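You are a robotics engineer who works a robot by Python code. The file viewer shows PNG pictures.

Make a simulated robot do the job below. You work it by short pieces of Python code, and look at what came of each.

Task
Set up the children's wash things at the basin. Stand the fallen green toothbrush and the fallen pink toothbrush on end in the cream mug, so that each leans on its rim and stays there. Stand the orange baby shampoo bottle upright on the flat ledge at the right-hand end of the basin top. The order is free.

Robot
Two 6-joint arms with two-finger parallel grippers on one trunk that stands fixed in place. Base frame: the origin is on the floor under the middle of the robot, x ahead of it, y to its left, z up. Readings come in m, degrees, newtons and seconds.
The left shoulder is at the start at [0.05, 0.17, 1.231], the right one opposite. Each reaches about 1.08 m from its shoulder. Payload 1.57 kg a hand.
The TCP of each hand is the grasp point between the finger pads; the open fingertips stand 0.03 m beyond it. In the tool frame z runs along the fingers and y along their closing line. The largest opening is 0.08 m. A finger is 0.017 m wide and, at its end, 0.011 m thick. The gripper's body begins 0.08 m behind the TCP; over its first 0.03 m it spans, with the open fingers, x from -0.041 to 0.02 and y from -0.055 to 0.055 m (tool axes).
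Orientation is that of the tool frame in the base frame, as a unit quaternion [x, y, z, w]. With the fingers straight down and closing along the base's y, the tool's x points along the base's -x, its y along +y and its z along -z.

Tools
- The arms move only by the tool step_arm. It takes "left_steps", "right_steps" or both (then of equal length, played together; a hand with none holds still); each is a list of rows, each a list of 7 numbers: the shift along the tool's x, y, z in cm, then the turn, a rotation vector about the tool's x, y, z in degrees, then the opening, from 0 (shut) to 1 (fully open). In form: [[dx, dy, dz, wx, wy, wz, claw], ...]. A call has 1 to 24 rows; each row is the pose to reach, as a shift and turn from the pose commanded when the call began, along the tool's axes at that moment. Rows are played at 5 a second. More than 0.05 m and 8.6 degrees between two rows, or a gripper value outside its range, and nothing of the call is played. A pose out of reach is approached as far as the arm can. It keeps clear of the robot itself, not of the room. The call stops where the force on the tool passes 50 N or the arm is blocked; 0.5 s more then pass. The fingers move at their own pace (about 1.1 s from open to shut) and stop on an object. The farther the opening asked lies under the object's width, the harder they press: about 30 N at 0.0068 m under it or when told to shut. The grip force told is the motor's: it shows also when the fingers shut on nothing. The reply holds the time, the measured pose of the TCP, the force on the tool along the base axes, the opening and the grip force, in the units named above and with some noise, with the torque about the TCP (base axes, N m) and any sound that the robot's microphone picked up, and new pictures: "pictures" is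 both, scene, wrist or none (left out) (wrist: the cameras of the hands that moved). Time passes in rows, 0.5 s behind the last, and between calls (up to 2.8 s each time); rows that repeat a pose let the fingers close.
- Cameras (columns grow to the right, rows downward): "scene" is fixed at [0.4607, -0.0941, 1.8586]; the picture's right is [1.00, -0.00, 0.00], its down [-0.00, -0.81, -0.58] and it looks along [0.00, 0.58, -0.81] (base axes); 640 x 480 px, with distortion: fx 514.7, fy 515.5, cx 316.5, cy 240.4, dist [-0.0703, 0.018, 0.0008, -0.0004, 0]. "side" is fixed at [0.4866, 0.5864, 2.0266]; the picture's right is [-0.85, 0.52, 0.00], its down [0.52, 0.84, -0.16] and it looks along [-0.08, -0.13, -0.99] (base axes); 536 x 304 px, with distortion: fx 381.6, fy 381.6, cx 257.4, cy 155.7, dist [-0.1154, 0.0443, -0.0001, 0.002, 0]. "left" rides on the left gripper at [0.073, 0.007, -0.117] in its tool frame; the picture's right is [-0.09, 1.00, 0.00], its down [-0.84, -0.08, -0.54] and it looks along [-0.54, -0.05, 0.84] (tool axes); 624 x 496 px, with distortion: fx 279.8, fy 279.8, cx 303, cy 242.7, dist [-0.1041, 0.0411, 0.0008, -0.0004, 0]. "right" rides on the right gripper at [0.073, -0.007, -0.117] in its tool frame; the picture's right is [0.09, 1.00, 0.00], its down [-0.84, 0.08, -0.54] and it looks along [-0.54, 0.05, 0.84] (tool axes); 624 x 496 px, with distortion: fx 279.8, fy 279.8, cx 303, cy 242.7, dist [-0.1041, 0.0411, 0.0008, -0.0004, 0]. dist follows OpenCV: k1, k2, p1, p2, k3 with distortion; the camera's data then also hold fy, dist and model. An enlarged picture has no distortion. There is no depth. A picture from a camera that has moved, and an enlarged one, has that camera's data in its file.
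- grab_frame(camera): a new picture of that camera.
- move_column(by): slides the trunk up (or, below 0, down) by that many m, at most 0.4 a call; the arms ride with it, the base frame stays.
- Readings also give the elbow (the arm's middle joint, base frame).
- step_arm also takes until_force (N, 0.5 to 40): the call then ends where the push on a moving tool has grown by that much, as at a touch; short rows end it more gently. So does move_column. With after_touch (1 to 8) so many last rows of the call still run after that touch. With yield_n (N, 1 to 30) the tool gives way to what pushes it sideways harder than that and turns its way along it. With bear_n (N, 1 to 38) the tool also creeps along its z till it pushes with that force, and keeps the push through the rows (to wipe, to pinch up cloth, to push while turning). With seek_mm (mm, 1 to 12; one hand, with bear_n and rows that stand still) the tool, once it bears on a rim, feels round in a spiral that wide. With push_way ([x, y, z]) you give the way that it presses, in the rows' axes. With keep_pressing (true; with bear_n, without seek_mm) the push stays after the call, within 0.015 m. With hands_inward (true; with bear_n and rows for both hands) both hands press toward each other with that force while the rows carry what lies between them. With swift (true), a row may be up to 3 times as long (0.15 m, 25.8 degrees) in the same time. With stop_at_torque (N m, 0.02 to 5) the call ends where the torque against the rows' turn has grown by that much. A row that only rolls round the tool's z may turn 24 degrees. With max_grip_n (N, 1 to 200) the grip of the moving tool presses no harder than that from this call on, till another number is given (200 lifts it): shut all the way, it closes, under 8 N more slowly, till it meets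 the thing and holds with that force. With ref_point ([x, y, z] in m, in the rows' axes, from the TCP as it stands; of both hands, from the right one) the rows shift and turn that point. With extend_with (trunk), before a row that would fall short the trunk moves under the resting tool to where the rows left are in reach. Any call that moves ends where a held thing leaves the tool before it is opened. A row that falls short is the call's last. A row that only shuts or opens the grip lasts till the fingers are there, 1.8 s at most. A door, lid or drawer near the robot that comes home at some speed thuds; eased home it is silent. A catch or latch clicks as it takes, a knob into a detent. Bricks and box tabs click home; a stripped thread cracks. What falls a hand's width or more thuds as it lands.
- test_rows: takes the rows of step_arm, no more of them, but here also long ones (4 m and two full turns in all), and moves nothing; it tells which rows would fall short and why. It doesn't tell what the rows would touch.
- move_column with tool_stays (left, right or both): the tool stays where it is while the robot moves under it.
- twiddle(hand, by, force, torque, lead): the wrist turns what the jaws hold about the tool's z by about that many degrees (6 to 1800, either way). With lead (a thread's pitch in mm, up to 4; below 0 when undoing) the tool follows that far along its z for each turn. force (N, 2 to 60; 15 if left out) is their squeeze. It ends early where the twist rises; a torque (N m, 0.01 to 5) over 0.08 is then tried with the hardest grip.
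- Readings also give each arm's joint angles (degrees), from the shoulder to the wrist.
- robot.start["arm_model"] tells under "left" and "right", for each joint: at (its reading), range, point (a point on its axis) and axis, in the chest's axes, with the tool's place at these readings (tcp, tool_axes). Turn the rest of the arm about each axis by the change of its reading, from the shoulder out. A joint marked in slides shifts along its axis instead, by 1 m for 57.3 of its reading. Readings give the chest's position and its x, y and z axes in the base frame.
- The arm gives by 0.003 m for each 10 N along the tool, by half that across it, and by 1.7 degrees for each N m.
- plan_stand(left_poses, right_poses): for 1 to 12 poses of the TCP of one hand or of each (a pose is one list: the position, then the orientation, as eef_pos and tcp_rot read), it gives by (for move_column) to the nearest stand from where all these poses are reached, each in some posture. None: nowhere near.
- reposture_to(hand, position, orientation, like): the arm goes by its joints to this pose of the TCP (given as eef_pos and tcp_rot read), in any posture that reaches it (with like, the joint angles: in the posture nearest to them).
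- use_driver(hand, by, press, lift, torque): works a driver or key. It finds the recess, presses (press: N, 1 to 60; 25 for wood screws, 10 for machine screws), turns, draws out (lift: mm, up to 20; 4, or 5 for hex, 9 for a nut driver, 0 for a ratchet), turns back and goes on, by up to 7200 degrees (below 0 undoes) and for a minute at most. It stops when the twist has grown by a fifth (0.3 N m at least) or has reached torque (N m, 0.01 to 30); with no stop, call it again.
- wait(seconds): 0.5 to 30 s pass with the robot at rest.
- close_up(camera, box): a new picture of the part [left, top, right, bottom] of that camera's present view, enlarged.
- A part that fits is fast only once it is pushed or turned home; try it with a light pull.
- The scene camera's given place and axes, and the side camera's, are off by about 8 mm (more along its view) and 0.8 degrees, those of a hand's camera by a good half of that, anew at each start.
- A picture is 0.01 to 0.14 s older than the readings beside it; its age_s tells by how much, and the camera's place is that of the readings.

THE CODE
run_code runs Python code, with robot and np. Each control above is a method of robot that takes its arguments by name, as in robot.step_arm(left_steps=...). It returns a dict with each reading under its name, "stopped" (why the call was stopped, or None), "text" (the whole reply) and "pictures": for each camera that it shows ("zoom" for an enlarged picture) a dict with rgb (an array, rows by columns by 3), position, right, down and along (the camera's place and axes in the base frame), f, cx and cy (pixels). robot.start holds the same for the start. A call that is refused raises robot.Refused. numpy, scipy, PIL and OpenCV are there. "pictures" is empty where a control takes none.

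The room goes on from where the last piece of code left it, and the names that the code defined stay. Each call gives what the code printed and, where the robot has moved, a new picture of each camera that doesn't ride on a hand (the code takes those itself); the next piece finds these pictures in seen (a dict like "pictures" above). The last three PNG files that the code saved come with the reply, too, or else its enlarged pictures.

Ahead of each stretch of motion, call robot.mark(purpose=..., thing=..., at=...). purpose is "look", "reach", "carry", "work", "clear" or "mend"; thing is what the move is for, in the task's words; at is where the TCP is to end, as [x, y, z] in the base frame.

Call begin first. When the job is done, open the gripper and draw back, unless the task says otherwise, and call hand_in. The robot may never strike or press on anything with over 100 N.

Request:
begin()

```text
The code runs in /workdir/runs/start0.
time_s: 0.0
left_eef_pos: [0.2048, 0.6373, 1.009]
left_tcp_rot: [0.0, 1.0, 0.0, 0.0]
left_wrist_force: [-0.2, 0.1, -0.1]
left_torque: [-0.01, 0.0, 0.0]
left_width: 0.0799
left_grip_force: 0.0
left_joint angles: [71.6, 0.0, 2.9, 2.3, 0.0, -90.0, -71.6]
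left_elbow: [0.1746, 0.5389, 1.227]
right_eef_pos: [0.494, -0.0558, 1.0103]
right_tcp_rot: [0.0, 1.0, 0.0, 0.0]
right_wrist_force: [-0.2, -0.5, -0.2]
right_torque: [0.0, 0.0, -0.04]
right_width: 0.0801
right_grip_force: 0.0
right_joint angles: [-14.3, 0.0, 1.7, 1.7, 0.0, -90.0, 14.3]
right_elbow: [0.3963, -0.0811, 1.2307]
trunk travel left (down, up): [-0.736, 0.234]
chest position: [-0.0001, 0.0011, 1.2298]
chest axes: [[1.0, 0.0, 0.0002], [0.0, 1.0, -0.0008], [-0.0002, 0.0008, 1.0]]
at 0 s; pictures: scene, side
```

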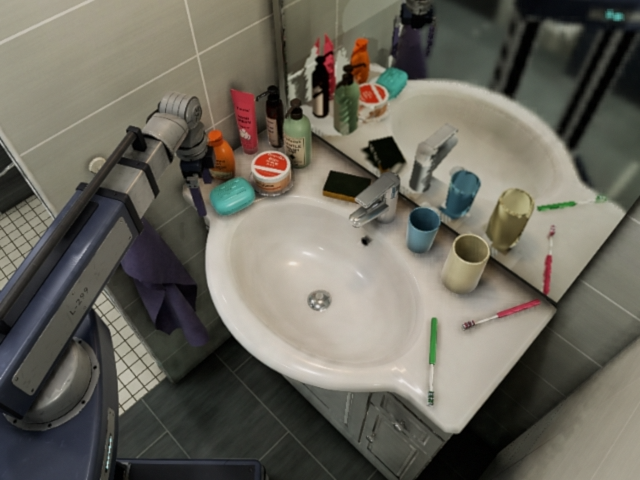

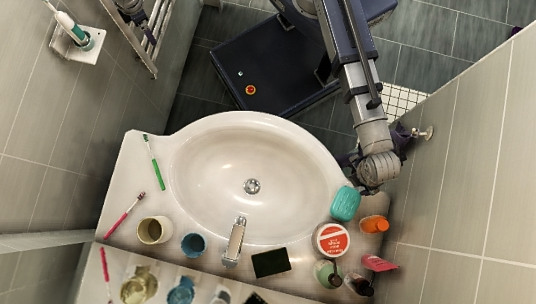

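```python
from PIL import Image
import cv2, json
print(robot.start.keys())
print(robot.start['arm_model'])
for k,v in robot.start['pictures'].items():
    print(k,{a:b for a,b in v.items() if a!='rgb'})
def save(p,name): Image.fromarray(p['rgb'] if isinstance(p,dict) else p).save(name)
z1=robot.close_up(camera='scene',box=[390,190,570,440])
print(z1['text'])
print({a:b for a,b in z1['pictures']['zoom'].items() if a!='rgb'}, z1['pictures']['zoom']['rgb'].shape)
z2=robot.close_up(camera='scene',box=[150,70,330,230])
z3=robot.close_up(camera='side',box=[290,130,440,300])
```

```text
dict_keys(['stopped', 'text', 'time_s', 'left_eef_pos', 'left_tcp_rot', 'left_wrist_force', 'left_torque', 'left_width', 'left_grip_force', 'left_joint angles', 'left_elbow', 'right_eef_pos', 'right_tcp_rot', 'right_wrist_force', 'right_torque', 'right_width', 'right_grip_force', 'right_joint angles', 'right_elbow', 'trunk travel left (down, up)', 'chest position', 'chest axes', 'pictures', 'arm_model'])
{'left': {'at': [71.62, 0.0, 2.9, 2.33, 0.0, -90.0, -71.61], 'range': [[-107.0, 107.0], [0.0, 0.0], [0.0, 14.0], [0.0, 14.0], [-164.0, 164.0], [-115.0, 115.0], [-172.0, 172.0]], 'point': [[0.0502, 0.1691, -0.1092], [0.0503, 0.169, 0.0008], [0.1545, 0.4828, 0.001], [0.1737, 0.5405, 0.0011], [0.1737, 0.5405, 0.0011], [0.2052, 0.6353, 0.0011], [0.2052, 0.6354, -0.0639]], 'axis': [[0.0002, -0.0008, 1.0], [0.0, 0.0, 0.0], [0.3154, 0.949, 0.0007], [0.3154, 0.949, 0.0007], [-0.3154, -0.949, -0.0007], [0.949, -0.3154, -0.0005], [0.0003, -0.0008, 1.0]], 'slides': [False, False, True, True, False, False, False], 'tcp': [0.2052, 0.6355, -0.2189], 'tool_axes': [[-1.0, 0.0, 0.0003], [0.0, 1.0, 0.0008], [-0.0003, 0.0008, -1.0]]}, 'right': {'at': [-14.32, 0.0, 1.68, 1.68, 0.0, -90.0, 14.32], 'range': [[-107.0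, 107.0], [0.0, 0.0], [0.0, 14.0], [0.0, 14.0], [-164.0, 164.0], [-115.0, 115.0], [-172.0, 172.0]], 'point': [[0.0502, -0.1709, -0.1095], [0.0503, -0.171, 0.0005], [0.35, -0.0945, 0.0005], [0.3977, -0.0823, 0.0005], [0.3977, -0.0823, 0.0005], [0.4946, -0.0575, 0.0005], [0.4946, -0.0575, -0.0645]], 'axis': [[-0.0002, 0.0008, -1.0], [0.0, 0.0, 0.0], [0.9689, 0.2474, 0.0], [0.9689, 0.2474, 0.0], [0.9689, 0.2474, 0.0], [0.2474, -0.9689, -0.0007], [-0.0002, 0.0007, -1.0]], 'slides': [False, False, True, True, False, False, False], 'tcp': [0.4946, -0.0574, -0.2195], 'tool_axes': [[-1.0, 0.0, 0.0002], [0.0, 1.0, 0.0007], [-0.0002, 0.0007, -1.0]]}}
scene {'position': array([ 0.4607, -0.0941,  1.8586]), 'right': array([ 1.    , -0.0037,  0.    ]), 'down': array([-0.003 , -0.8128, -0.5825]), 'along': array([ 0.0022,  0.5825, -0.8128]), 'f': 514.7, 'cx': 316.5, 'cy': 240.4, 'fy': 515.5, 'dist': array([-0.0703,  0.018 ,  0.0008, -0.0004,  0.    ]), 'model': 'radial', 'age_s': 0.091}
right {'position': array([ 0.4219, -0.0624,  1.1271]), 'right': array([-9.310e-02,  9.957e-01,  8.000e-04]), 'down': array([0.8369, 0.0777, 0.5418]), 'along': array([ 0.5393,  0.0511, -0.8405]), 'f': 279.8, 'cx': 303.0, 'cy': 242.7, 'fy': 279.8, 'dist': array([-0.1041,  0.0411,  0.0008, -0.0004,  0.    ]), 'model': 'radial', 'age_s': 0.088}
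left {'position': array([0.1294, 0.6436, 1.1266]), 'right': array([ 9.140e-02,  9.959e-01, -8.000e-04]), 'down': array([ 0.8369, -0.0763,  0.542 ]), 'along': array([ 0.5396, -0.0502, -0.8404]), 'f': 279.8, 'cx': 303.0, 'cy': 242.7, 'fy': 279.8, 'dist': array([-0.1041,  0.0411,  0.0008, -0.0004,  0.    ]), 'model': 'radial', 'age_s': 0.067}
side {'position': array([0.4866, 0.5864, 2.0266]), 'right': array([-0.8524,  0.5229,  0.    ]), 'down': array([ 0.5164,  0.8418, -0.1573]), 'along': array([-0.0822, -0.134 , -0.9876]), 'f': 381.6, 'cx': 257.4, 'cy': 155.7, 'fy': 381.6, 'dist': array([-1.154e-01,  4.430e-02, -1.000e-04,  2.000e-03,  0.000e+00]), 'model': 'radial', 'age_s': 0.092}
1.88 times; it has an f, cx and cy of its own
{'position': array([ 0.4607, -0.0941,  1.8586]), 'right': array([ 1.    , -0.0037,  0.    ]), 'down': array([-0.003 , -0.8128, -0.5825]), 'along': array([ 0.0022,  0.5825, -0.8128]), 'f': 966.1, 'cx': 6.5, 'cy': 96.3, 'age_s': 0.091} (480, 640, 3)
at 0 s; pictures: 002_zoom.png, 003_zoom.png, 004_zoom.png
```

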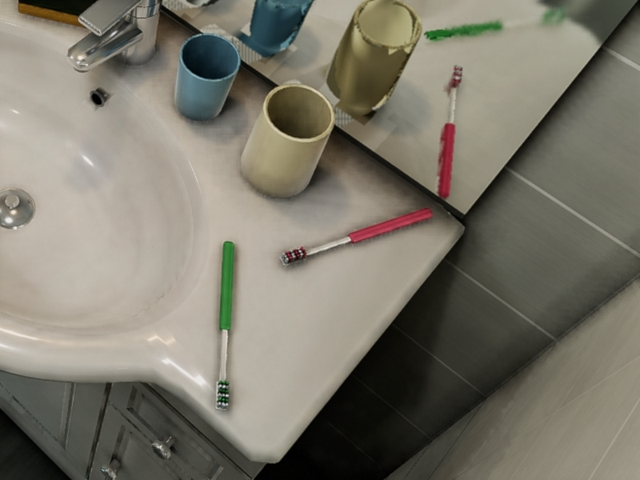

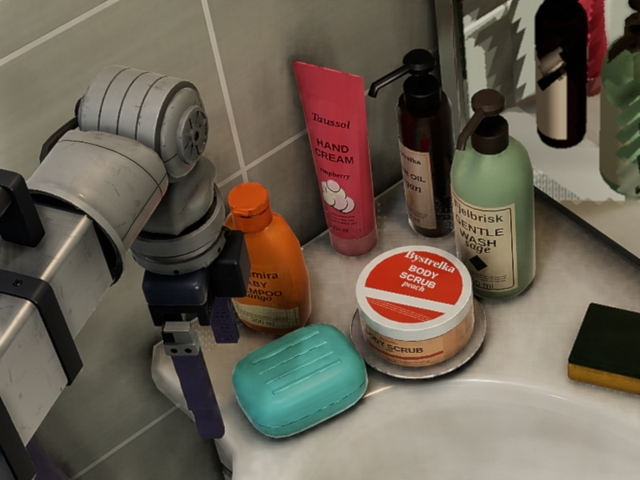

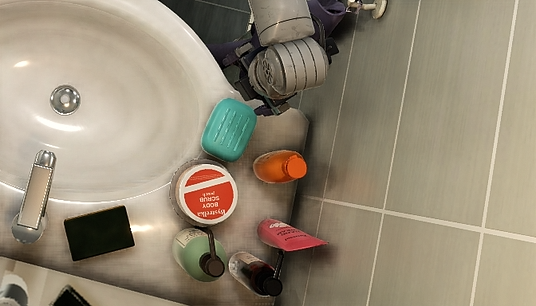

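```python
save(robot.start['pictures']['left'],'l.png'); save(robot.start['pictures']['right'],'r.png')
z4=robot.close_up(camera='side',box=[70,110,250,270])
save(z4['pictures']['zoom'],'z4.png')
```

```text
at 0 s; pictures: l.png, r.png, z4.png
```

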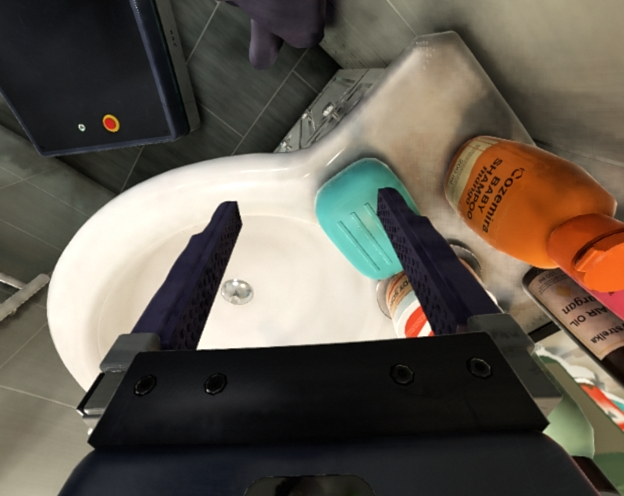

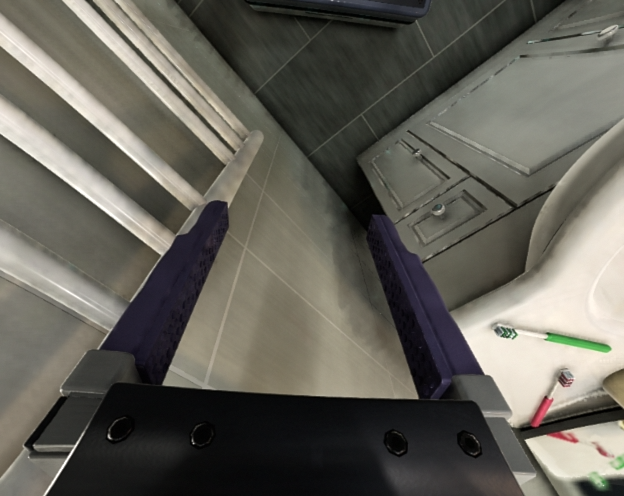

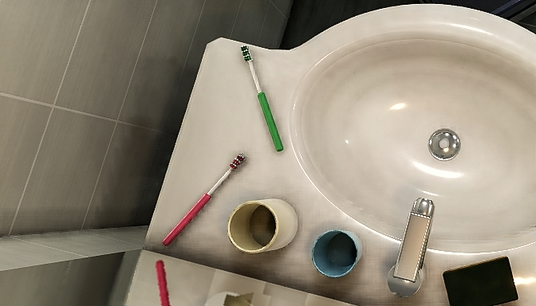

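```python
from scipy.spatial.transform import Rotation as Rot
np.set_printoptions(precision=4,suppress=True,linewidth=150)
def K(p): return np.array([[p['f'],0,p['cx']],[0,p.get('fy',p['f']),p['cy']],[0,0,1.]])
def D(p): return np.array(p.get('dist',np.zeros(5)),float)
def CR(p): return np.array([p['right'],p['down'],p['along']],float).T
def ray(p,uv):
    n=cv2.undistortPointsIter(np.array([[uv]],float),K(p),D(p),None,None,(3,100,1e-9))[0,0]
    d=CR(p)@np.array([n[0],n[1],1.]); return np.array(p['position'],float),d/np.linalg.norm(d)
def proj(p,X):
    X=np.atleast_2d(np.array(X,float)); c=(X-np.array(p['position']))@CR(p)
    return cv2.projectPoints(c,np.zeros(3),np.zeros(3),K(p),D(p))[0][:,0]
def onz(p,uv,z):
    o,d=ray(p,uv); return o+d*(z-o[2])/d[2]
def tri(*obs):
    A=np.zeros((3,3));b=np.zeros(3);rs=[ray(p,uv) for p,uv in obs]
    for o,d in rs:
        M=np.eye(3)-np.outer(d,d);A+=M;b+=M@o
    X=np.linalg.solve(A,b)
    return X,[round(float(np.linalg.norm(np.cross(X-o,d))),4) for o,d in rs]
def cu(cam,box,name=None):
    p=robot.close_up(camera=cam,box=[int(b) for b in box])['pictures']['zoom']
    if name: save(p,name)
    return p
a1=cu('scene',[425,222,555,340],'a1.png')
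a2=cu('side',[90,180,210,255],'a2.png')
a3=cu('scene',[380,305,520,440],'a3.png')
```

```text
at 0 s; pictures: a1.png, a2.png, a3.png
```

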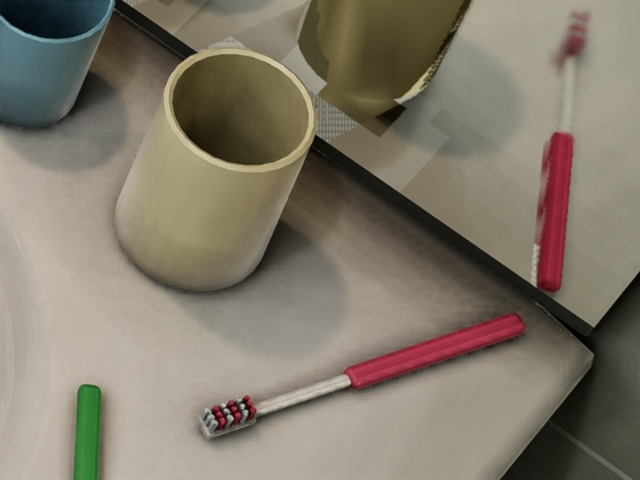

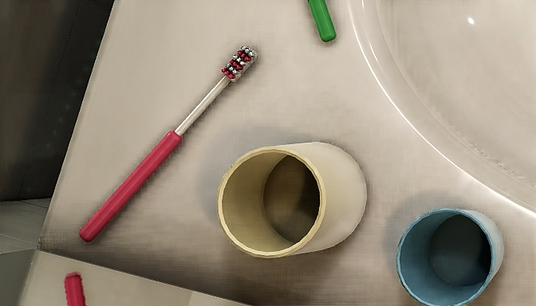

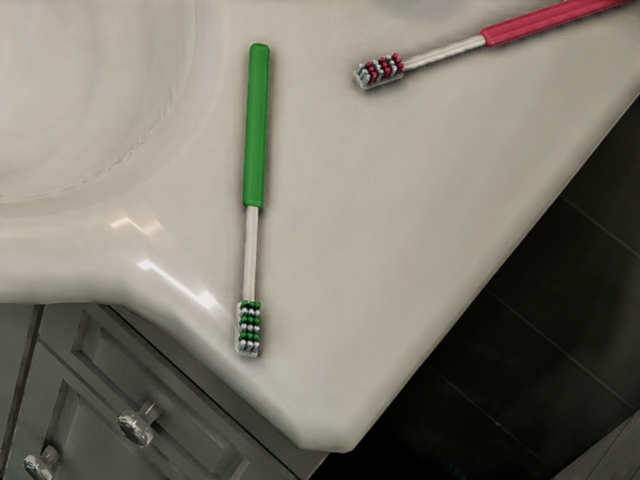

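```python
a4=cu('side',[95,122,215,197],'a4.png')
a5=cu('scene',[175,115,275,220],'a5.png')
a6=cu('side',[325,185,425,255],'a6.png')
```

```text
at 0 s; pictures: a4.png, a5.png, a6.png
```

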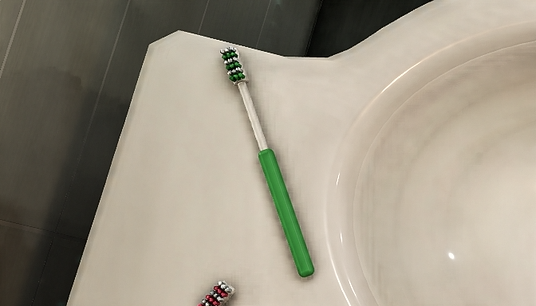

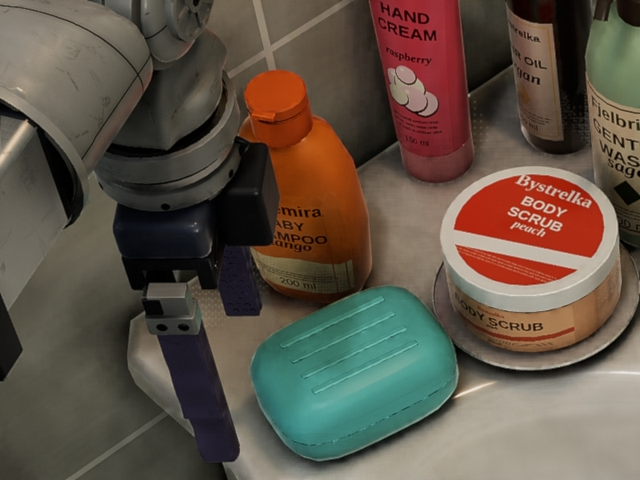

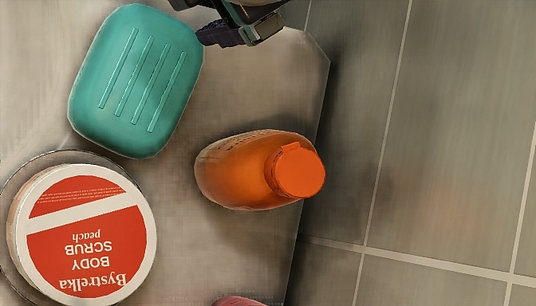

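```python
S=robot.start['pictures']
pts={
'pink_tail':((a1,(523,322)),(a2,(84,237))),
'pink_neck':((a1,(349,378)),(a2,(177,135))),
'pink_head':((a1,(203,426)),(a2,(251,50))),
'green_tail':((a3,(260,45)),(a4,(307,275))),
'green_neck':((a3,(253,206)),(a4,(265,151))),
'green_head':((a3,(248,355)),(a4,(228,49))),
'mug_rim':((a1,(240,109)),(a2,(271,202))),
'bottle_top':((a5,(275,92)),(a6,(300,173))),
'drain':((S['scene'],(319,299)),(S['side'],(252,186))),
'corner_back':((a1,(594,355)),(a2,(38,245))),
'corner_front1':((a3,(348,451)),(a4,(149,44))),
'corner_front2':((a3,(300,447)),(a4,(180,31))),
'scrub':((a5,(530,229)),(a6,(87,236))),
'soap':((a5,(348,344)),(a6,(141,79))),
}
T={}
for k,v in pts.items():
    T[k],e=tri(*v); print(k,T[k],e)
print(proj(S['right'],[T[k] for k in ['pink_tail','pink_neck','pink_head','green_tail','green_neck','green_head']]))
print(proj(S['left'],[T[k] for k in ['drain','soap','bottle_top']]))
b1=cu('right',[470,290,624,440],'b1.png')
b2=cu('left',[400,100,624,320],'b2.png')
```

```text
pink_tail [0.9087 0.4108 0.9362] [0.0125, 0.0125]
pink_neck [0.8175 0.3819 0.9322] [0.0111, 0.0111]
pink_head [0.7414 0.3564 0.9316] [0.0102, 0.0102]
green_tail [0.6893 0.3794 0.9299] [0.0101, 0.0101]
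green_neck [0.6723 0.2834 0.9263] [0.0107, 0.0107]
green_head [0.6587 0.2022 0.9259] [0.0108, 0.0108]
mug_rim [0.754  0.4718 1.0384] [0.0102, 0.0102]
bottle_top [0.2317 0.7729 1.0596] [0.0034, 0.0034]
drain [0.4599 0.4948 0.8034] [0.0089, 0.0089]
corner_back [0.9436 0.3967 0.9271] [0.013, 0.013]
corner_front1 [0.7101 0.1596 0.903 ] [0.0097, 0.0097]
corner_front2 [0.6858 0.1623 0.9009] [0.0099, 0.0099]
scrub [0.3516 0.7486 0.9877] [0.0058, 0.0058]
soap [0.2628 0.6863 0.9697] [0.0044, 0.0044]
[[552.2572 442.7126]
 [568.3219 413.2657]
 [585.9221 384.8949]
 [632.247  363.2223]
 [563.7879 346.7639]
 [508.6376 336.4405]]
[[231.8172 310.884 ]
 [378.397  274.7726]
 [651.7679 342.6912]]
at 0 s; pictures: b1.png, b2.png
```

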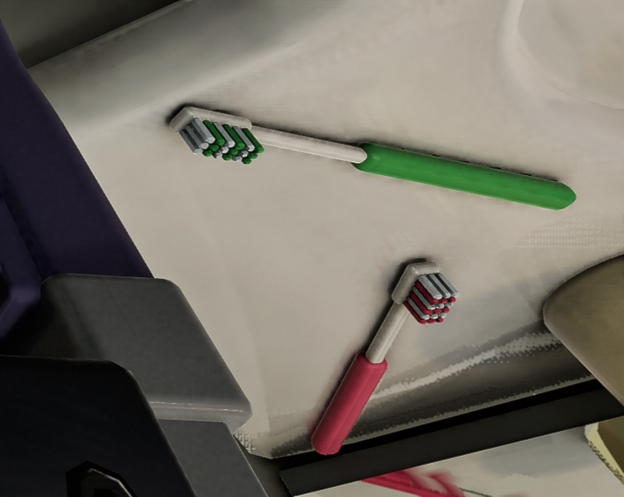

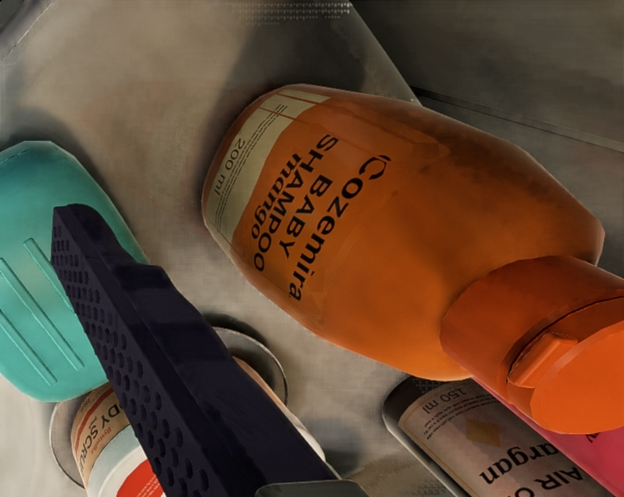

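```python
b3=cu('left',[290,130,470,300],'b3.png')
b4=cu('left',[170,170,300,320],'b4.png')
b5=cu('left',[360,10,540,170],'b5.png')
```

```text
at 0 s; pictures: b3.png, b4.png, b5.png
```

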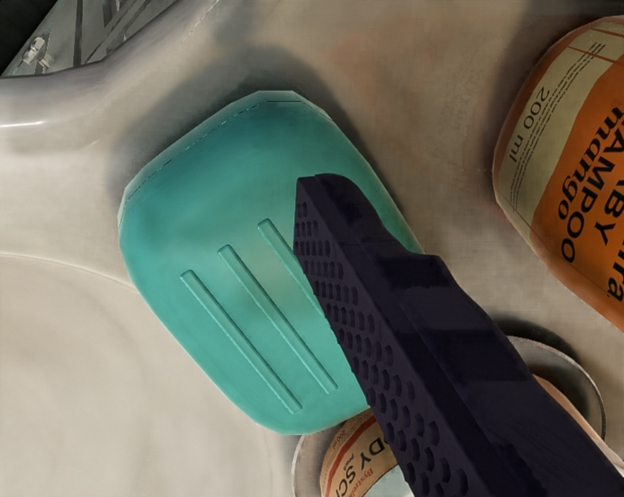

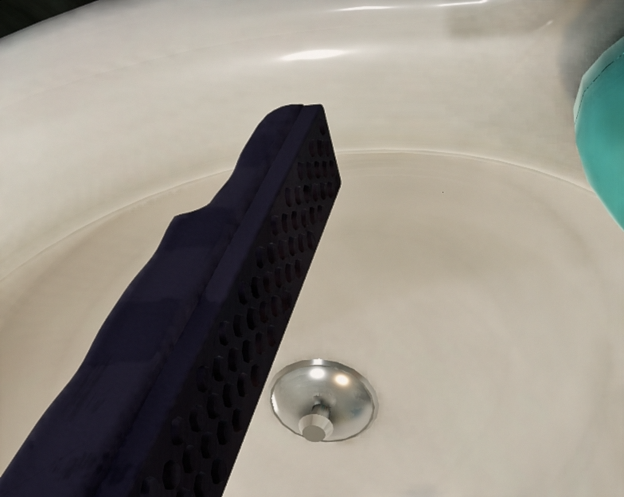

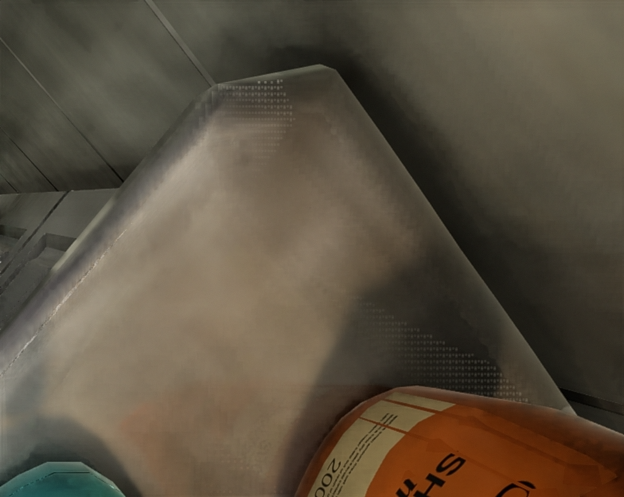

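```python
a7=cu('scene',[290,215,410,320],'a7.png')
a8=cu('side',[195,165,305,235],'a8.png')
b6=cu('right',[180,150,420,300],'b6.png')
```

```text
at 0 s; pictures: a7.png, a8.png, b6.png
```

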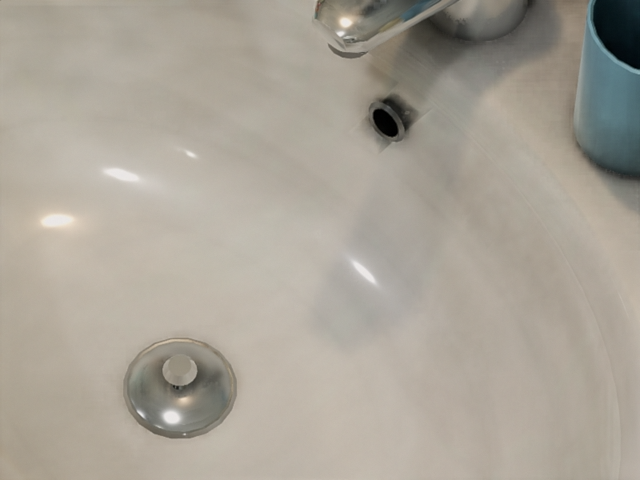

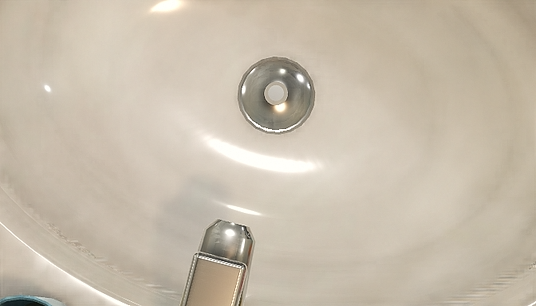

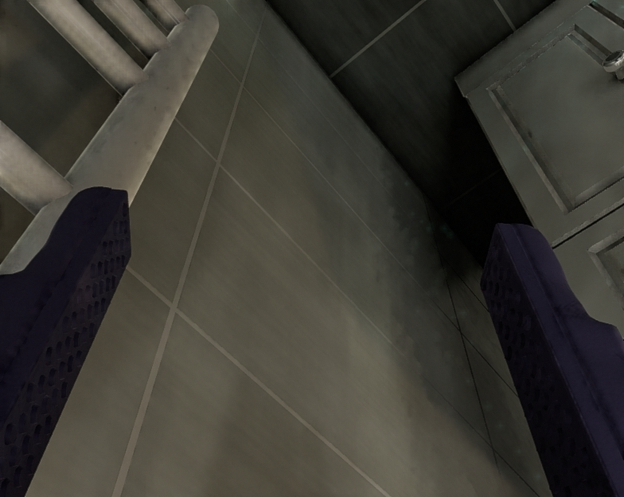

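```python
from scipy.optimize import least_squares
st=robot.start
def pose(r,h): return np.array(r[h+'_eef_pos'],float),Rot.from_quat(r[h+'_tcp_rot']).as_matrix()
def tool2w(r,h,x): p,R=pose(r,h); return p+np.array(x)@R.T
tips=np.array([[.0085,-.04,.03],[-.0085,-.04,.03],[.0085,.04,.03],[-.0085,.04,.03]])
print(proj(b4,tool2w(st,'left',tips[:2])),proj(b3,tool2w(st,'left',tips[2:])),proj(b6,tool2w(st,'right',tips)))
for h in ('left','right'):
    p,R=pose(st,h); print(h,R.T@(S[h]['position']-p)); print(R.T@CR(S[h]))
for p in (a1,a3,a5,a7,S['scene'],z1['pictures']['zoom'],z2['pictures']['zoom']): p['cam']='scene'
for p in (a2,a4,a6,a8,S['side'],z3['pictures']['zoom'],z4['pictures']['zoom']): p['cam']='side'
for p in (b2,b3,b4,b5,S['left']): p['cam']='left'
for p in (b1,b6,S['right']): p['cam']='right'
OBS={
'pink_tail':[(a1,(523,322)),(a2,(84,237)),(b1,(324,447))],
'pink_neck':[(a1,(349,378)),(a2,(177,135)),(b1,(374,358))],
'green_tail':[(a3,(260,46)),(a4,(307,275)),(b1,(571,197))],
'green_neck':[(a3,(253,206)),(a4,(265,151)),(b1,(362,156))],
'mug_rim':[(a1,(240,109)),(a2,(271,202))],
'bottle_top':[(a5,(275,92)),(a6,(300,173))],
'bottle_tab':[(a5,(263,117)),(a6,(290,146)),(b2,(537,360))],
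'drain':[(a7,(179,369)),(a8,(276,93)),(b4,(314,434))],
'corner_back':[(a1,(594,355)),(a2,(38,245))],
'scrub':[(a5,(530,229)),(a6,(87,236))],
'soap1a':[(a5,(313,391)),(a6,(100,107)),(b3,(186,273))],
'soap1b':[(a5,(415,343)),(a6,(136,28)),(b3,(296,410))],
'soap2a':[(a5,(304,374)),(a6,(117,115)),(b3,(225,249))],
}
save(cv2.resize(a5['rgb'][270:470,240:470],None,fx=4,fy=4,interpolation=cv2.INTER_CUBIC),'t1.png')
save(cv2.resize(a6['rgb'][0:170,50:300],None,fx=4,fy=4,interpolation=cv2.INTER_CUBIC),'t2.png')
print(proj(a5,tool2w(st,'left',tips)),proj(a6,tool2w(st,'left',tips)))
```

```text
[[315.8194 127.4732]
 [335.7708 208.1284]] [[281.7472 199.5112]
 [278.2508 273.0074]] [[141.8141 164.0773]
 [144.9242 232.2102]
 [497.9455 194.8571]
 [481.6874 259.6768]]
left [ 0.0754  0.0063 -0.1176]
[[-0.0914 -0.8369 -0.5396]
 [ 0.9959 -0.0763 -0.0502]
 [ 0.0008 -0.542   0.8404]]
right [ 0.0721 -0.0066 -0.1168]
[[ 0.0931 -0.8369 -0.5393]
 [ 0.9957  0.0777  0.0511]
 [-0.0008 -0.5418  0.8405]]
[[180.1843 470.512 ]
 [215.6537 470.4091]
 [201.8853 344.4169]
 [235.9336 344.3221]] [[147.6988 -87.4828]
 [126.1189 -74.0518]
 [215.9853  16.4676]
 [194.2753  30.1755]]
at 0 s; pictures: t1.png, t2.png
```

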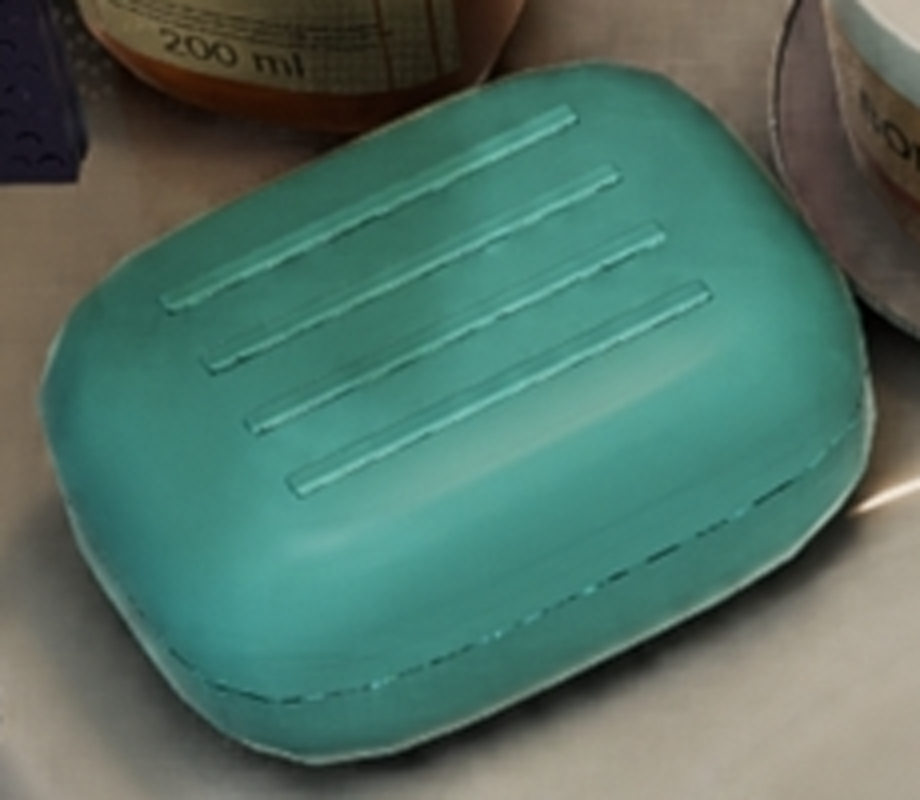

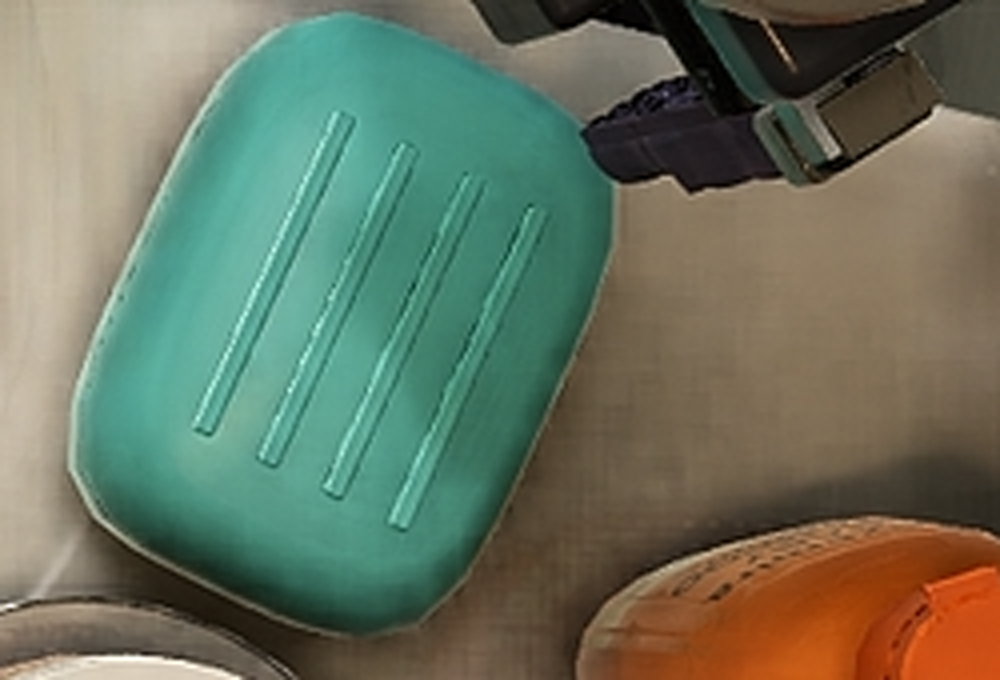

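```python
def t1(u,v): return (240+(u+.5)/4-.5,270+(v+.5)/4-.5)
def t2(u,v): return (50+(u+.5)/4-.5,(v+.5)/4-.5)
OBS['soap1a']=[(a5,t1(294,487)),(a6,t2(343,114)),(b3,(186,273))]
OBS['soap1b']=[(a5,t1(708,288)),(a6,t2(203,431)),(b3,(296,410))]
OBS['soap2a']=[(a5,t1(250,422)),(a6,t2(407,145)),(b3,(225,249))]
OBS['soap2b']=[(a5,t1(661,230)),(a6,t2(268,463)),(b3,(332,390))]
OBS['soap3a']=[(a5,t1(206,362)),(a6,t2(474,176)),(b3,(264,223))]
OBS['estop']=[(S['side'],(250.5,90)),(S['left'],(111,123))]
OBS['knob1']=[(a3,(135,428)),(S['right'],(438,209))]
KNOWN=[(b4,(322,105),tips[0]),(b4,(340,182),tips[1]),(b3,(298,178),tips[2]),(b3,(293,247),tips[3]),
 (b6,(127,191),tips[0]),(b6,(130,258),tips[1]),(b6,(497,223),tips[2]),(b6,(481,285),tips[3])]
MOUNT={'left':np.array([.073,.007,-.117]),'right':np.array([.073,-.007,-.117])}
MR={h:pose(st,h)[1].T@CR(S[h]) for h in MOUNT}
def campose(p):
    R=CR(p)@np.linalg.inv(MR[p['cam']]); return np.array(p['position'])-R@MOUNT[p['cam']],R
KW=[]
for p,uv,x in KNOWN:
    o,R=campose(p); KW.append((p,uv,o+R@x,0.001))
o,R=campose(S['left'])
KW+=[(a5,(259,315),o+R@tips[3],.002),(a5,(225,315),o+R@tips[2],.002),(a6,t2(582,135),o+R@tips[3],.002)]
CAMS=['scene','side','left','right']
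CAL={c:np.zeros(6) for c in CAMS}
def corr(p,cal=None):
    c=(cal or CAL)[p['cam']]; R=CR(p); q=dict(p)
    q['position']=np.array(p['position'])+R@c[:3]; R2=R@Rot.from_rotvec(c[3:]).as_matrix()
    q['right'],q['down'],q['along']=R2.T; return q
SIG={'scene':.0012,'side':.0014,'left':.003,'right':.003}
def nrm(p,uv): return cv2.undistortPointsIter(np.array([[uv]],float),K(p),D(p),None,None,(3,100,1e-9))[0,0]
def BA(extra=None,verbose=True):
    global CAL,P
    names=list(OBS); X0=[tri(*[(corr(p),uv) for p,uv in OBS[n]])[0] for n in names]
    N={n:[nrm(p,uv) for p,uv in OBS[n]] for n in names}; NK=[nrm(p,uv) for p,uv,_,_ in KW]
    def res(v,show=False):
        cal={c:v[6*i:6*i+6] for i,c in enumerate(CAMS)}; X=dict(zip(names,v[24:].reshape(-1,3))); r=[]
        for c in CAMS:
            s=np.array([.005,.005,.009,.009,.009,.009])*(1 if c in('scene','side') else .6)
            r+=list(cal[c]/s)
        for n in names:
            e=[]
            for (p,uv),m in zip(OBS[n],N[n]):
                q=corr(p,cal); c=(X[n]-q['position'])@CR(q); e+=list((c[:2]/c[2]-m)/SIG[p['cam']])
            r+=e
            if show: print(n,X[n],np.round(e,1))
        for (p,uv,x,s),m in zip(KW,NK):
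            q=corr(p,cal); c=(x-q['position'])@CR(q); e=(c[:2]/c[2]-m)*c[2]/s; r+=list(e)
            if show: print('known',p['cam'],np.round(e,1))
        if extra: r+=list(extra(X))
        return np.array(r)
    s=least_squares(res,np.concatenate([CAL[c] for c in CAMS]+X0),x_scale=.01,loss='soft_l1',f_scale=2)
    CAL={c:s.x[6*i:6*i+6] for i,c in enumerate(CAMS)}; P=dict(zip(names,s.x[24:].reshape(-1,3)))
    if verbose:
        res(s.x,True)
        for c in CAMS: print(c,CAL[c][:3],np.degrees(CAL[c][3:]))
        print(s.cost); sd=np.sqrt(np.diag(np.linalg.inv(s.jac.T@s.jac))); print(sd[24:].reshape(-1,3)[:7])
def extra(X):
    z=[X[k][2] for k in('pink_tail','pink_neck','green_tail','green_neck')]
    return (np.array(z)-np.mean(z))/.002
BA(extra)
```

```text
pink_tail [0.9151 0.4113 0.9023] [-0.3  0.5  0.1  0.4  0.1  0.6]
pink_neck [0.8204 0.3802 0.9022] [ 0.4  0.4  0.3 -0.1  0.4  0.1]
green_tail [0.6877 0.3762 0.9048] [-0.1 -0.7  0.3 -0.2 -0.5 -0.1]
green_neck [0.6714 0.2778 0.9037] [ 0.3  0.2 -0.5  0.1  0.3 -0.5]
mug_rim [0.7552 0.472  1.0116] [ 0.1 -0.   0.1 -0. ]
bottle_top [0.2176 0.7777 1.0331] [ 0.  0.  0. -0.]
bottle_tab [0.2135 0.7608 1.0319] [ 0.2  0.2 -0.2 -0.2  0.1 -0. ]
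drain [0.454  0.4934 0.7899] [ 0.5 -0.8 -0.2 -0.2 -0.4 -0.6]
corner_back [0.9506 0.3969 0.8943] [-0.3  0.  -0.3  0.1]
scrub [0.3402 0.7539 0.9575] [-0.3 -0.  -0.3  0.2]
soap1a [0.2346 0.6577 0.9422] [ 0.1  0.   0.3  0.2 -0.1  0. ]
soap1b [0.2843 0.6894 0.9426] [-0.2  0.2 -0.2 -0.1  0.2  0.1]
soap2a [0.2281 0.6679 0.9428] [ 0.1  0.1  0.5  0.3 -0.2  0. ]
soap2b [0.2776 0.6996 0.9426] [-0.   0.1 -0.1 -0.1  0.1  0. ]
soap3a [0.2215 0.6779 0.943 ] [ 0.1 -0.   0.3  0.2 -0.1  0. ]
estop [0.2045 0.0484 0.2586] [-0.  0. -0. -0.]
knob1 [0.6347 0.2337 0.6235] [-0.1 -0.1 -0.2  0.1]
known left [ 0.2 -0.5]
known left [0.6 0.7]
known left [-0.4 -0.5]
known left [-0.2  1. ]
known right [ 0.3 -0.3]
known right [0.5 0. ]
known right [-0.3 -0.4]
known right [-0.5  0.2]
known scene [-0.4 -0.1]
known scene [-0.4 -0. ]
known side [ 0.  -0.8]
scene [-0.0014  0.0041  0.0062] [-0.5745 -0.666   0.2788]
side [ 0.0004 -0.0006 -0.01  ] [ 0.0106 -0.1426 -0.5254]
left [-0.0025  0.0028  0.0015] [ 0.0829 -0.1827  0.1012]
right [ 0.0014 -0.0064  0.0053] [-0.2687  0.2056 -0.0409]
13.112696607976144
[[0.0033 0.0031 0.0035]
 [0.0029 0.0029 0.0032]
 [0.0022 0.0026 0.0029]
 [0.0022 0.0025 0.0028]
 [0.0024 0.0027 0.0036]
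 [0.0015 0.0021 0.0033]
 [0.001  0.0015 0.0016]]
at 0 s; pictures: none, as the robot has not moved
```

```python
def ortho(p,z,x0,x1,y0,y1,res=.001,grid=.1):
    q=corr(p); xs=np.arange(x0,x1,res); ys=np.arange(y1,y0,-res); X,Y=np.meshgrid(xs,ys)
    uv=proj(q,np.c_[X.ravel(),Y.ravel(),np.full(X.size,z)]).reshape(*X.shape,2).astype(np.float32)
    im=cv2.remap(p['rgb'],uv[...,0],uv[...,1],cv2.INTER_CUBIC)
    for x in np.arange(np.ceil(x0/grid)*grid,x1,grid):
        u=int(round((x-x0)/res)); cv2.line(im,(u,0),(u,im.shape[0]),(0,160,255),1); cv2.putText(im,'%.2f'%x,(u+2,12),0,.4,(255,255,0))
    for y in np.arange(np.ceil(y0/grid)*grid,y1,grid):
        v=int(round((y1-y)/res)); cv2.line(im,(0,v),(im.shape[1],v),(0,160,255),1); cv2.putText(im,'%.2f'%y,(2,v-2),0,.4,(255,255,0))
    return im
save(ortho(S['side'],.896,-.05,1.1,-.15,1.0,.0012),'o1.png'); save(ortho(S['scene'],.896,-.05,1.1,-.15,1.0,.0012),'o2.png')
for uv in [(218,202),(325,202),(271,146),(271,258),(223,202),(320,202)]: print(onz(corr(a2),uv,1.0116))
for uv in [(163,105),(317,112),(235,48),(245,171)]: print(onz(corr(a1),uv,1.0116))
print('heads',onz(corr(a2),(251,50),.903),onz(corr(a4),(228,49),.903),onz(corr(a3),(248,357),.903),onz(corr(a1),(203,430),.903))
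print('w',np.linalg.norm(onz(corr(a3),(245,130),.903)-onz(corr(a3),(267,131),.903)))
print('cap',onz(corr(a6),(275,173),1.033),onz(corr(a6),(326,173),1.033))
```

```text
[0.7858 0.4537 1.0116]
[0.7241 0.4908 1.0116]
[0.7376 0.4394 1.0116]
[0.7728 0.5044 1.0116]
[0.783  0.4555 1.0116]
[0.727  0.4891 1.0116]
[0.718  0.4747 1.0116]
[0.7923 0.4699 1.0116]
[0.7591 0.5088 1.0116]
[0.7513 0.4362 1.0116]
heads [0.743  0.3528 0.903 ] [0.6576 0.1944 0.903 ] [0.6578 0.1951 0.903 ] [0.7414 0.3522 0.903 ]
w 0.012413467370337336
cap [0.2308 0.7699 1.033 ] [0.204 0.786 1.033]
at 0 s; pictures: o1.png, o2.png
```

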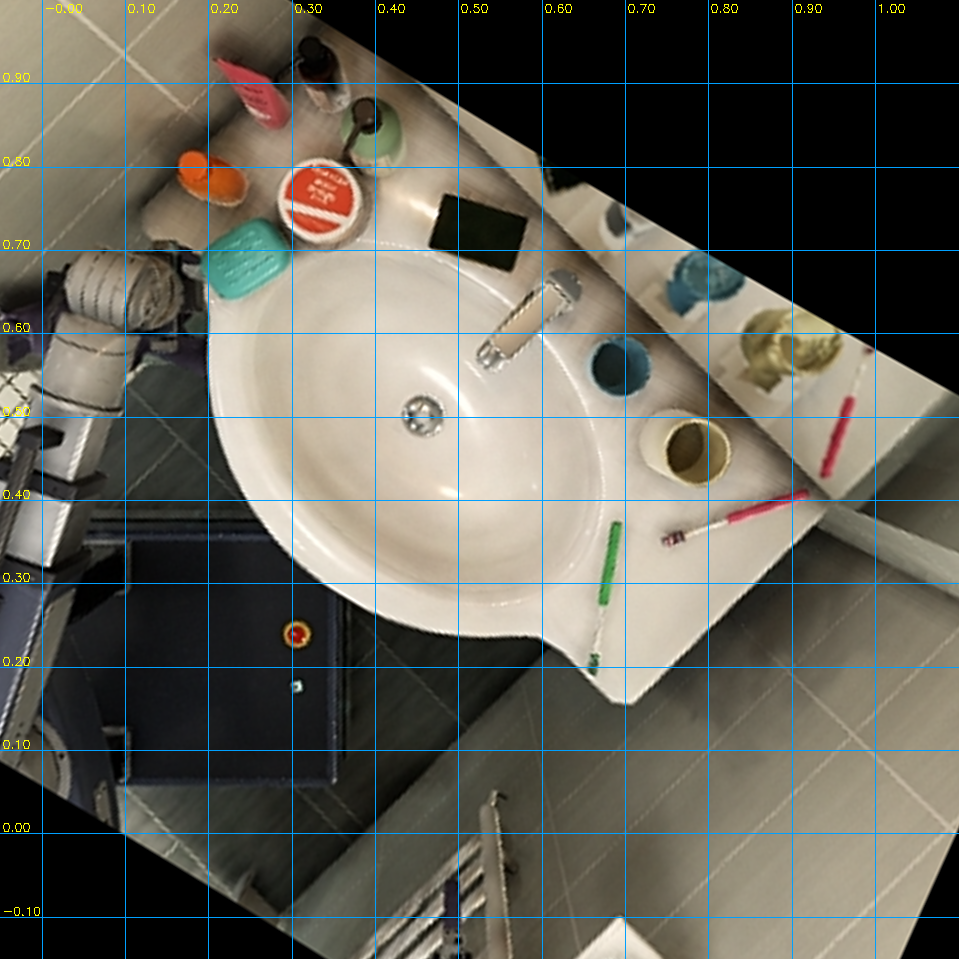

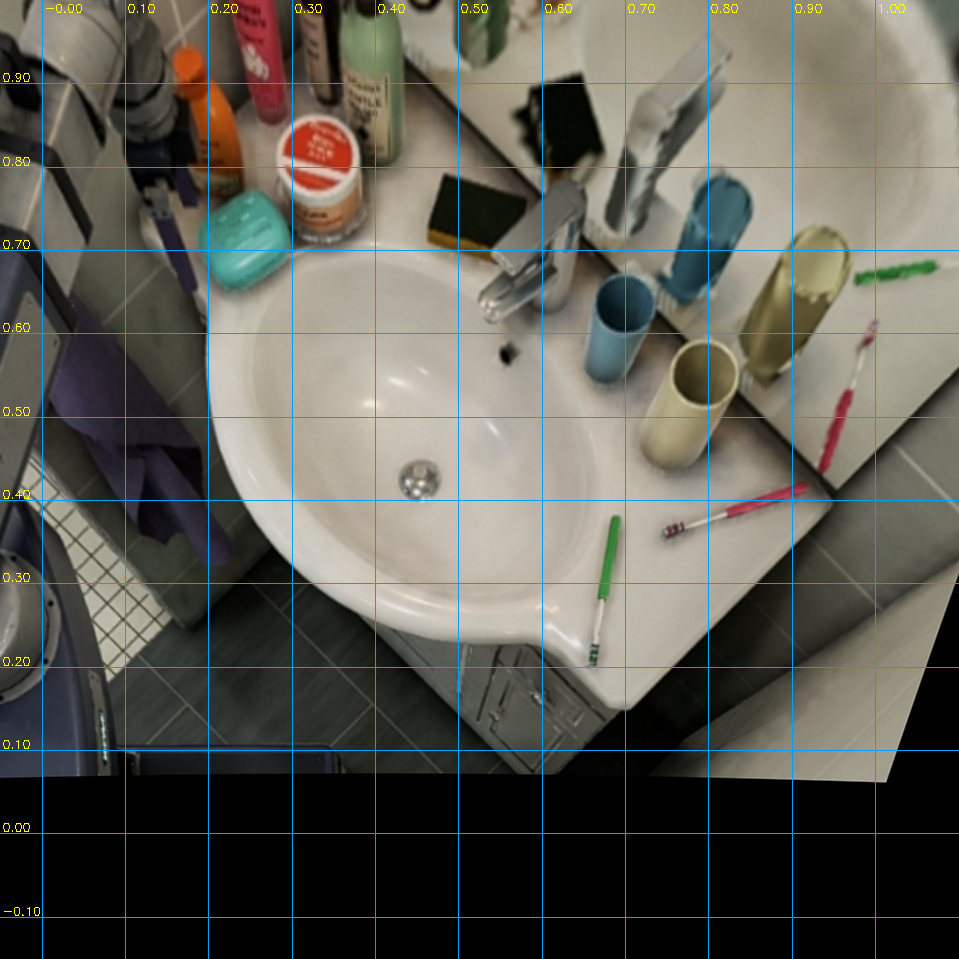

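```python
for rows in ([[0,0,-2,0,0,0,1]],[[0,0,-5,0,0,0,1],[0,0,-10,0,0,0,1],[0,0,-20,0,0,0,1]],[[0,0,5,0,0,0,1],[0,0,10,0,0,0,1]],[[-20,30,-5,0,-45,0,1],[-20,30,-5,0,-90,0,1]]):
    r=robot.test_rows(right_steps=rows); print(r)
r=robot.test_rows(right_steps=[[0,0,-10,0,0,0,1]],left_steps=[[0,0,-10,0,0,0,1]]); print(r)
r=robot.test_rows(right_steps=[[0,0,-10,0,0,0,1]],left_steps=[[0,0,0,0,0,0,1]]); print(r)
c1=cu('side',[0,0,260,150],'c1.png'); c2=cu('side',[300,40,536,200],'c2.png'); c3=cu('scene',[0,60,330,400],'c3.png')
c1['cam']=c2['cam']='side'; c3['cam']='scene'
```

```text
{'stopped': None, 'text': "right hand would fall short: row 1 (row 1: the arm can't take that pose from this posture; short by 0.02 m and 0.0 degrees; no clear posture reaches the last pose from here; with extend_with the robot looks for a place from which the rows are in reach)", 'right hand would fall short': "row 1 (row 1: the arm can't take that pose from this posture; short by 0.02 m and 0.0 degrees; no clear posture reaches the last pose from here; with extend_with the robot looks for a place from which the rows are in reach)", 'pictures': {}}
{'stopped': None, 'text': "right hand would fall short: row 1, 2, 3 (row 1: the arm can't take that pose from this posture; short by 0.05 m and 0.0 degrees; the last pose is in reach with the trunk moved by 0.2 m; with extend_with the robot looks for a place from which the rows are in reach)", 'right hand would fall short': "row 1, 2, 3 (row 1: the arm can't take that pose from this posture; short by 0.05 m and 0.0 degrees; the last pose is in reach with the trunk moved by 0.2 m; with extend_with the robot looks for a place from which the rows are in reach)", 'pictures': {}}
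{'stopped': None, 'text': "right hand would fall short: row 1, 2 (row 1: the arm can't take that pose from this posture; short by 0.05 m and 0.0 degrees; the last pose is in reach with the trunk moved by -0.1 m; with extend_with the robot looks for a place from which the rows are in reach)", 'right hand would fall short': "row 1, 2 (row 1: the arm can't take that pose from this posture; short by 0.05 m and 0.0 degrees; the last pose is in reach with the trunk moved by -0.1 m; with extend_with the robot looks for a place from which the rows are in reach)", 'pictures': {}}
{'stopped': None, 'text': "right hand would fall short: row 1, 2 (row 1: the arm can't take that pose from this posture; short by 0.353 m and 43.0 degrees; no clear posture reaches the last pose from here; with extend_with the robot looks for a place from which the rows are in reach)", 'right hand would fall short': "row 1, 2 (row 1: the arm can't take that pose from this posture; short by 0.353 m and 43.0 degrees; no clear posture reaches the last pose from here; with extend_with the robot looks for a place from which the rows are in reach)", 'pictures': {}}
{'stopped': None, 'text': "left hand would fall short: row 1 (row 1: the arm can't take that pose from this posture; short by 0.1 m and 0.0 degrees; the last pose is in reach with the trunk moved by 0.1 m; with extend_with the robot looks for a place from which the rows are in reach)\nright hand would fall short: row 1 (row 1: the arm can't take that pose from this posture; short by 0.1 m and 0.0 degrees; the last pose is in reach with the trunk moved by 0.1 m; with extend_with the robot looks for a place from which the rows are in reach)", 'left hand would fall short': "row 1 (row 1: the arm can't take that pose from this posture; short by 0.1 m and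 0.0 degrees; the last pose is in reach with the trunk moved by 0.1 m; with extend_with the robot looks for a place from which the rows are in reach)", 'right hand would fall short': "row 1 (row 1: the arm can't take that pose from this posture; short by 0.1 m and 0.0 degrees; the last pose is in reach with the trunk moved by 0.1 m; with extend_with the robot looks for a place from which the rows are in reach)", 'pictures': {}}
{'stopped': None, 'text': "right hand would fall short: row 1 (row 1: the arm can't take that pose from this posture; short by 0.1 m and 0.0 degrees; the last pose is in reach with the trunk moved by 0.1 m; with extend_with the robot looks for a place from which the rows are in reach)", 'right hand would fall short': "row 1 (row 1: the arm can't take that pose from this posture; short by 0.1 m and 0.0 degrees; the last pose is in reach with the trunk moved by 0.1 m; with extend_with the robot looks for a place from which the rows are in reach)", 'pictures': {}}
at 0 s; pictures: scene, side, c1.png, c2.png, c3.png
```

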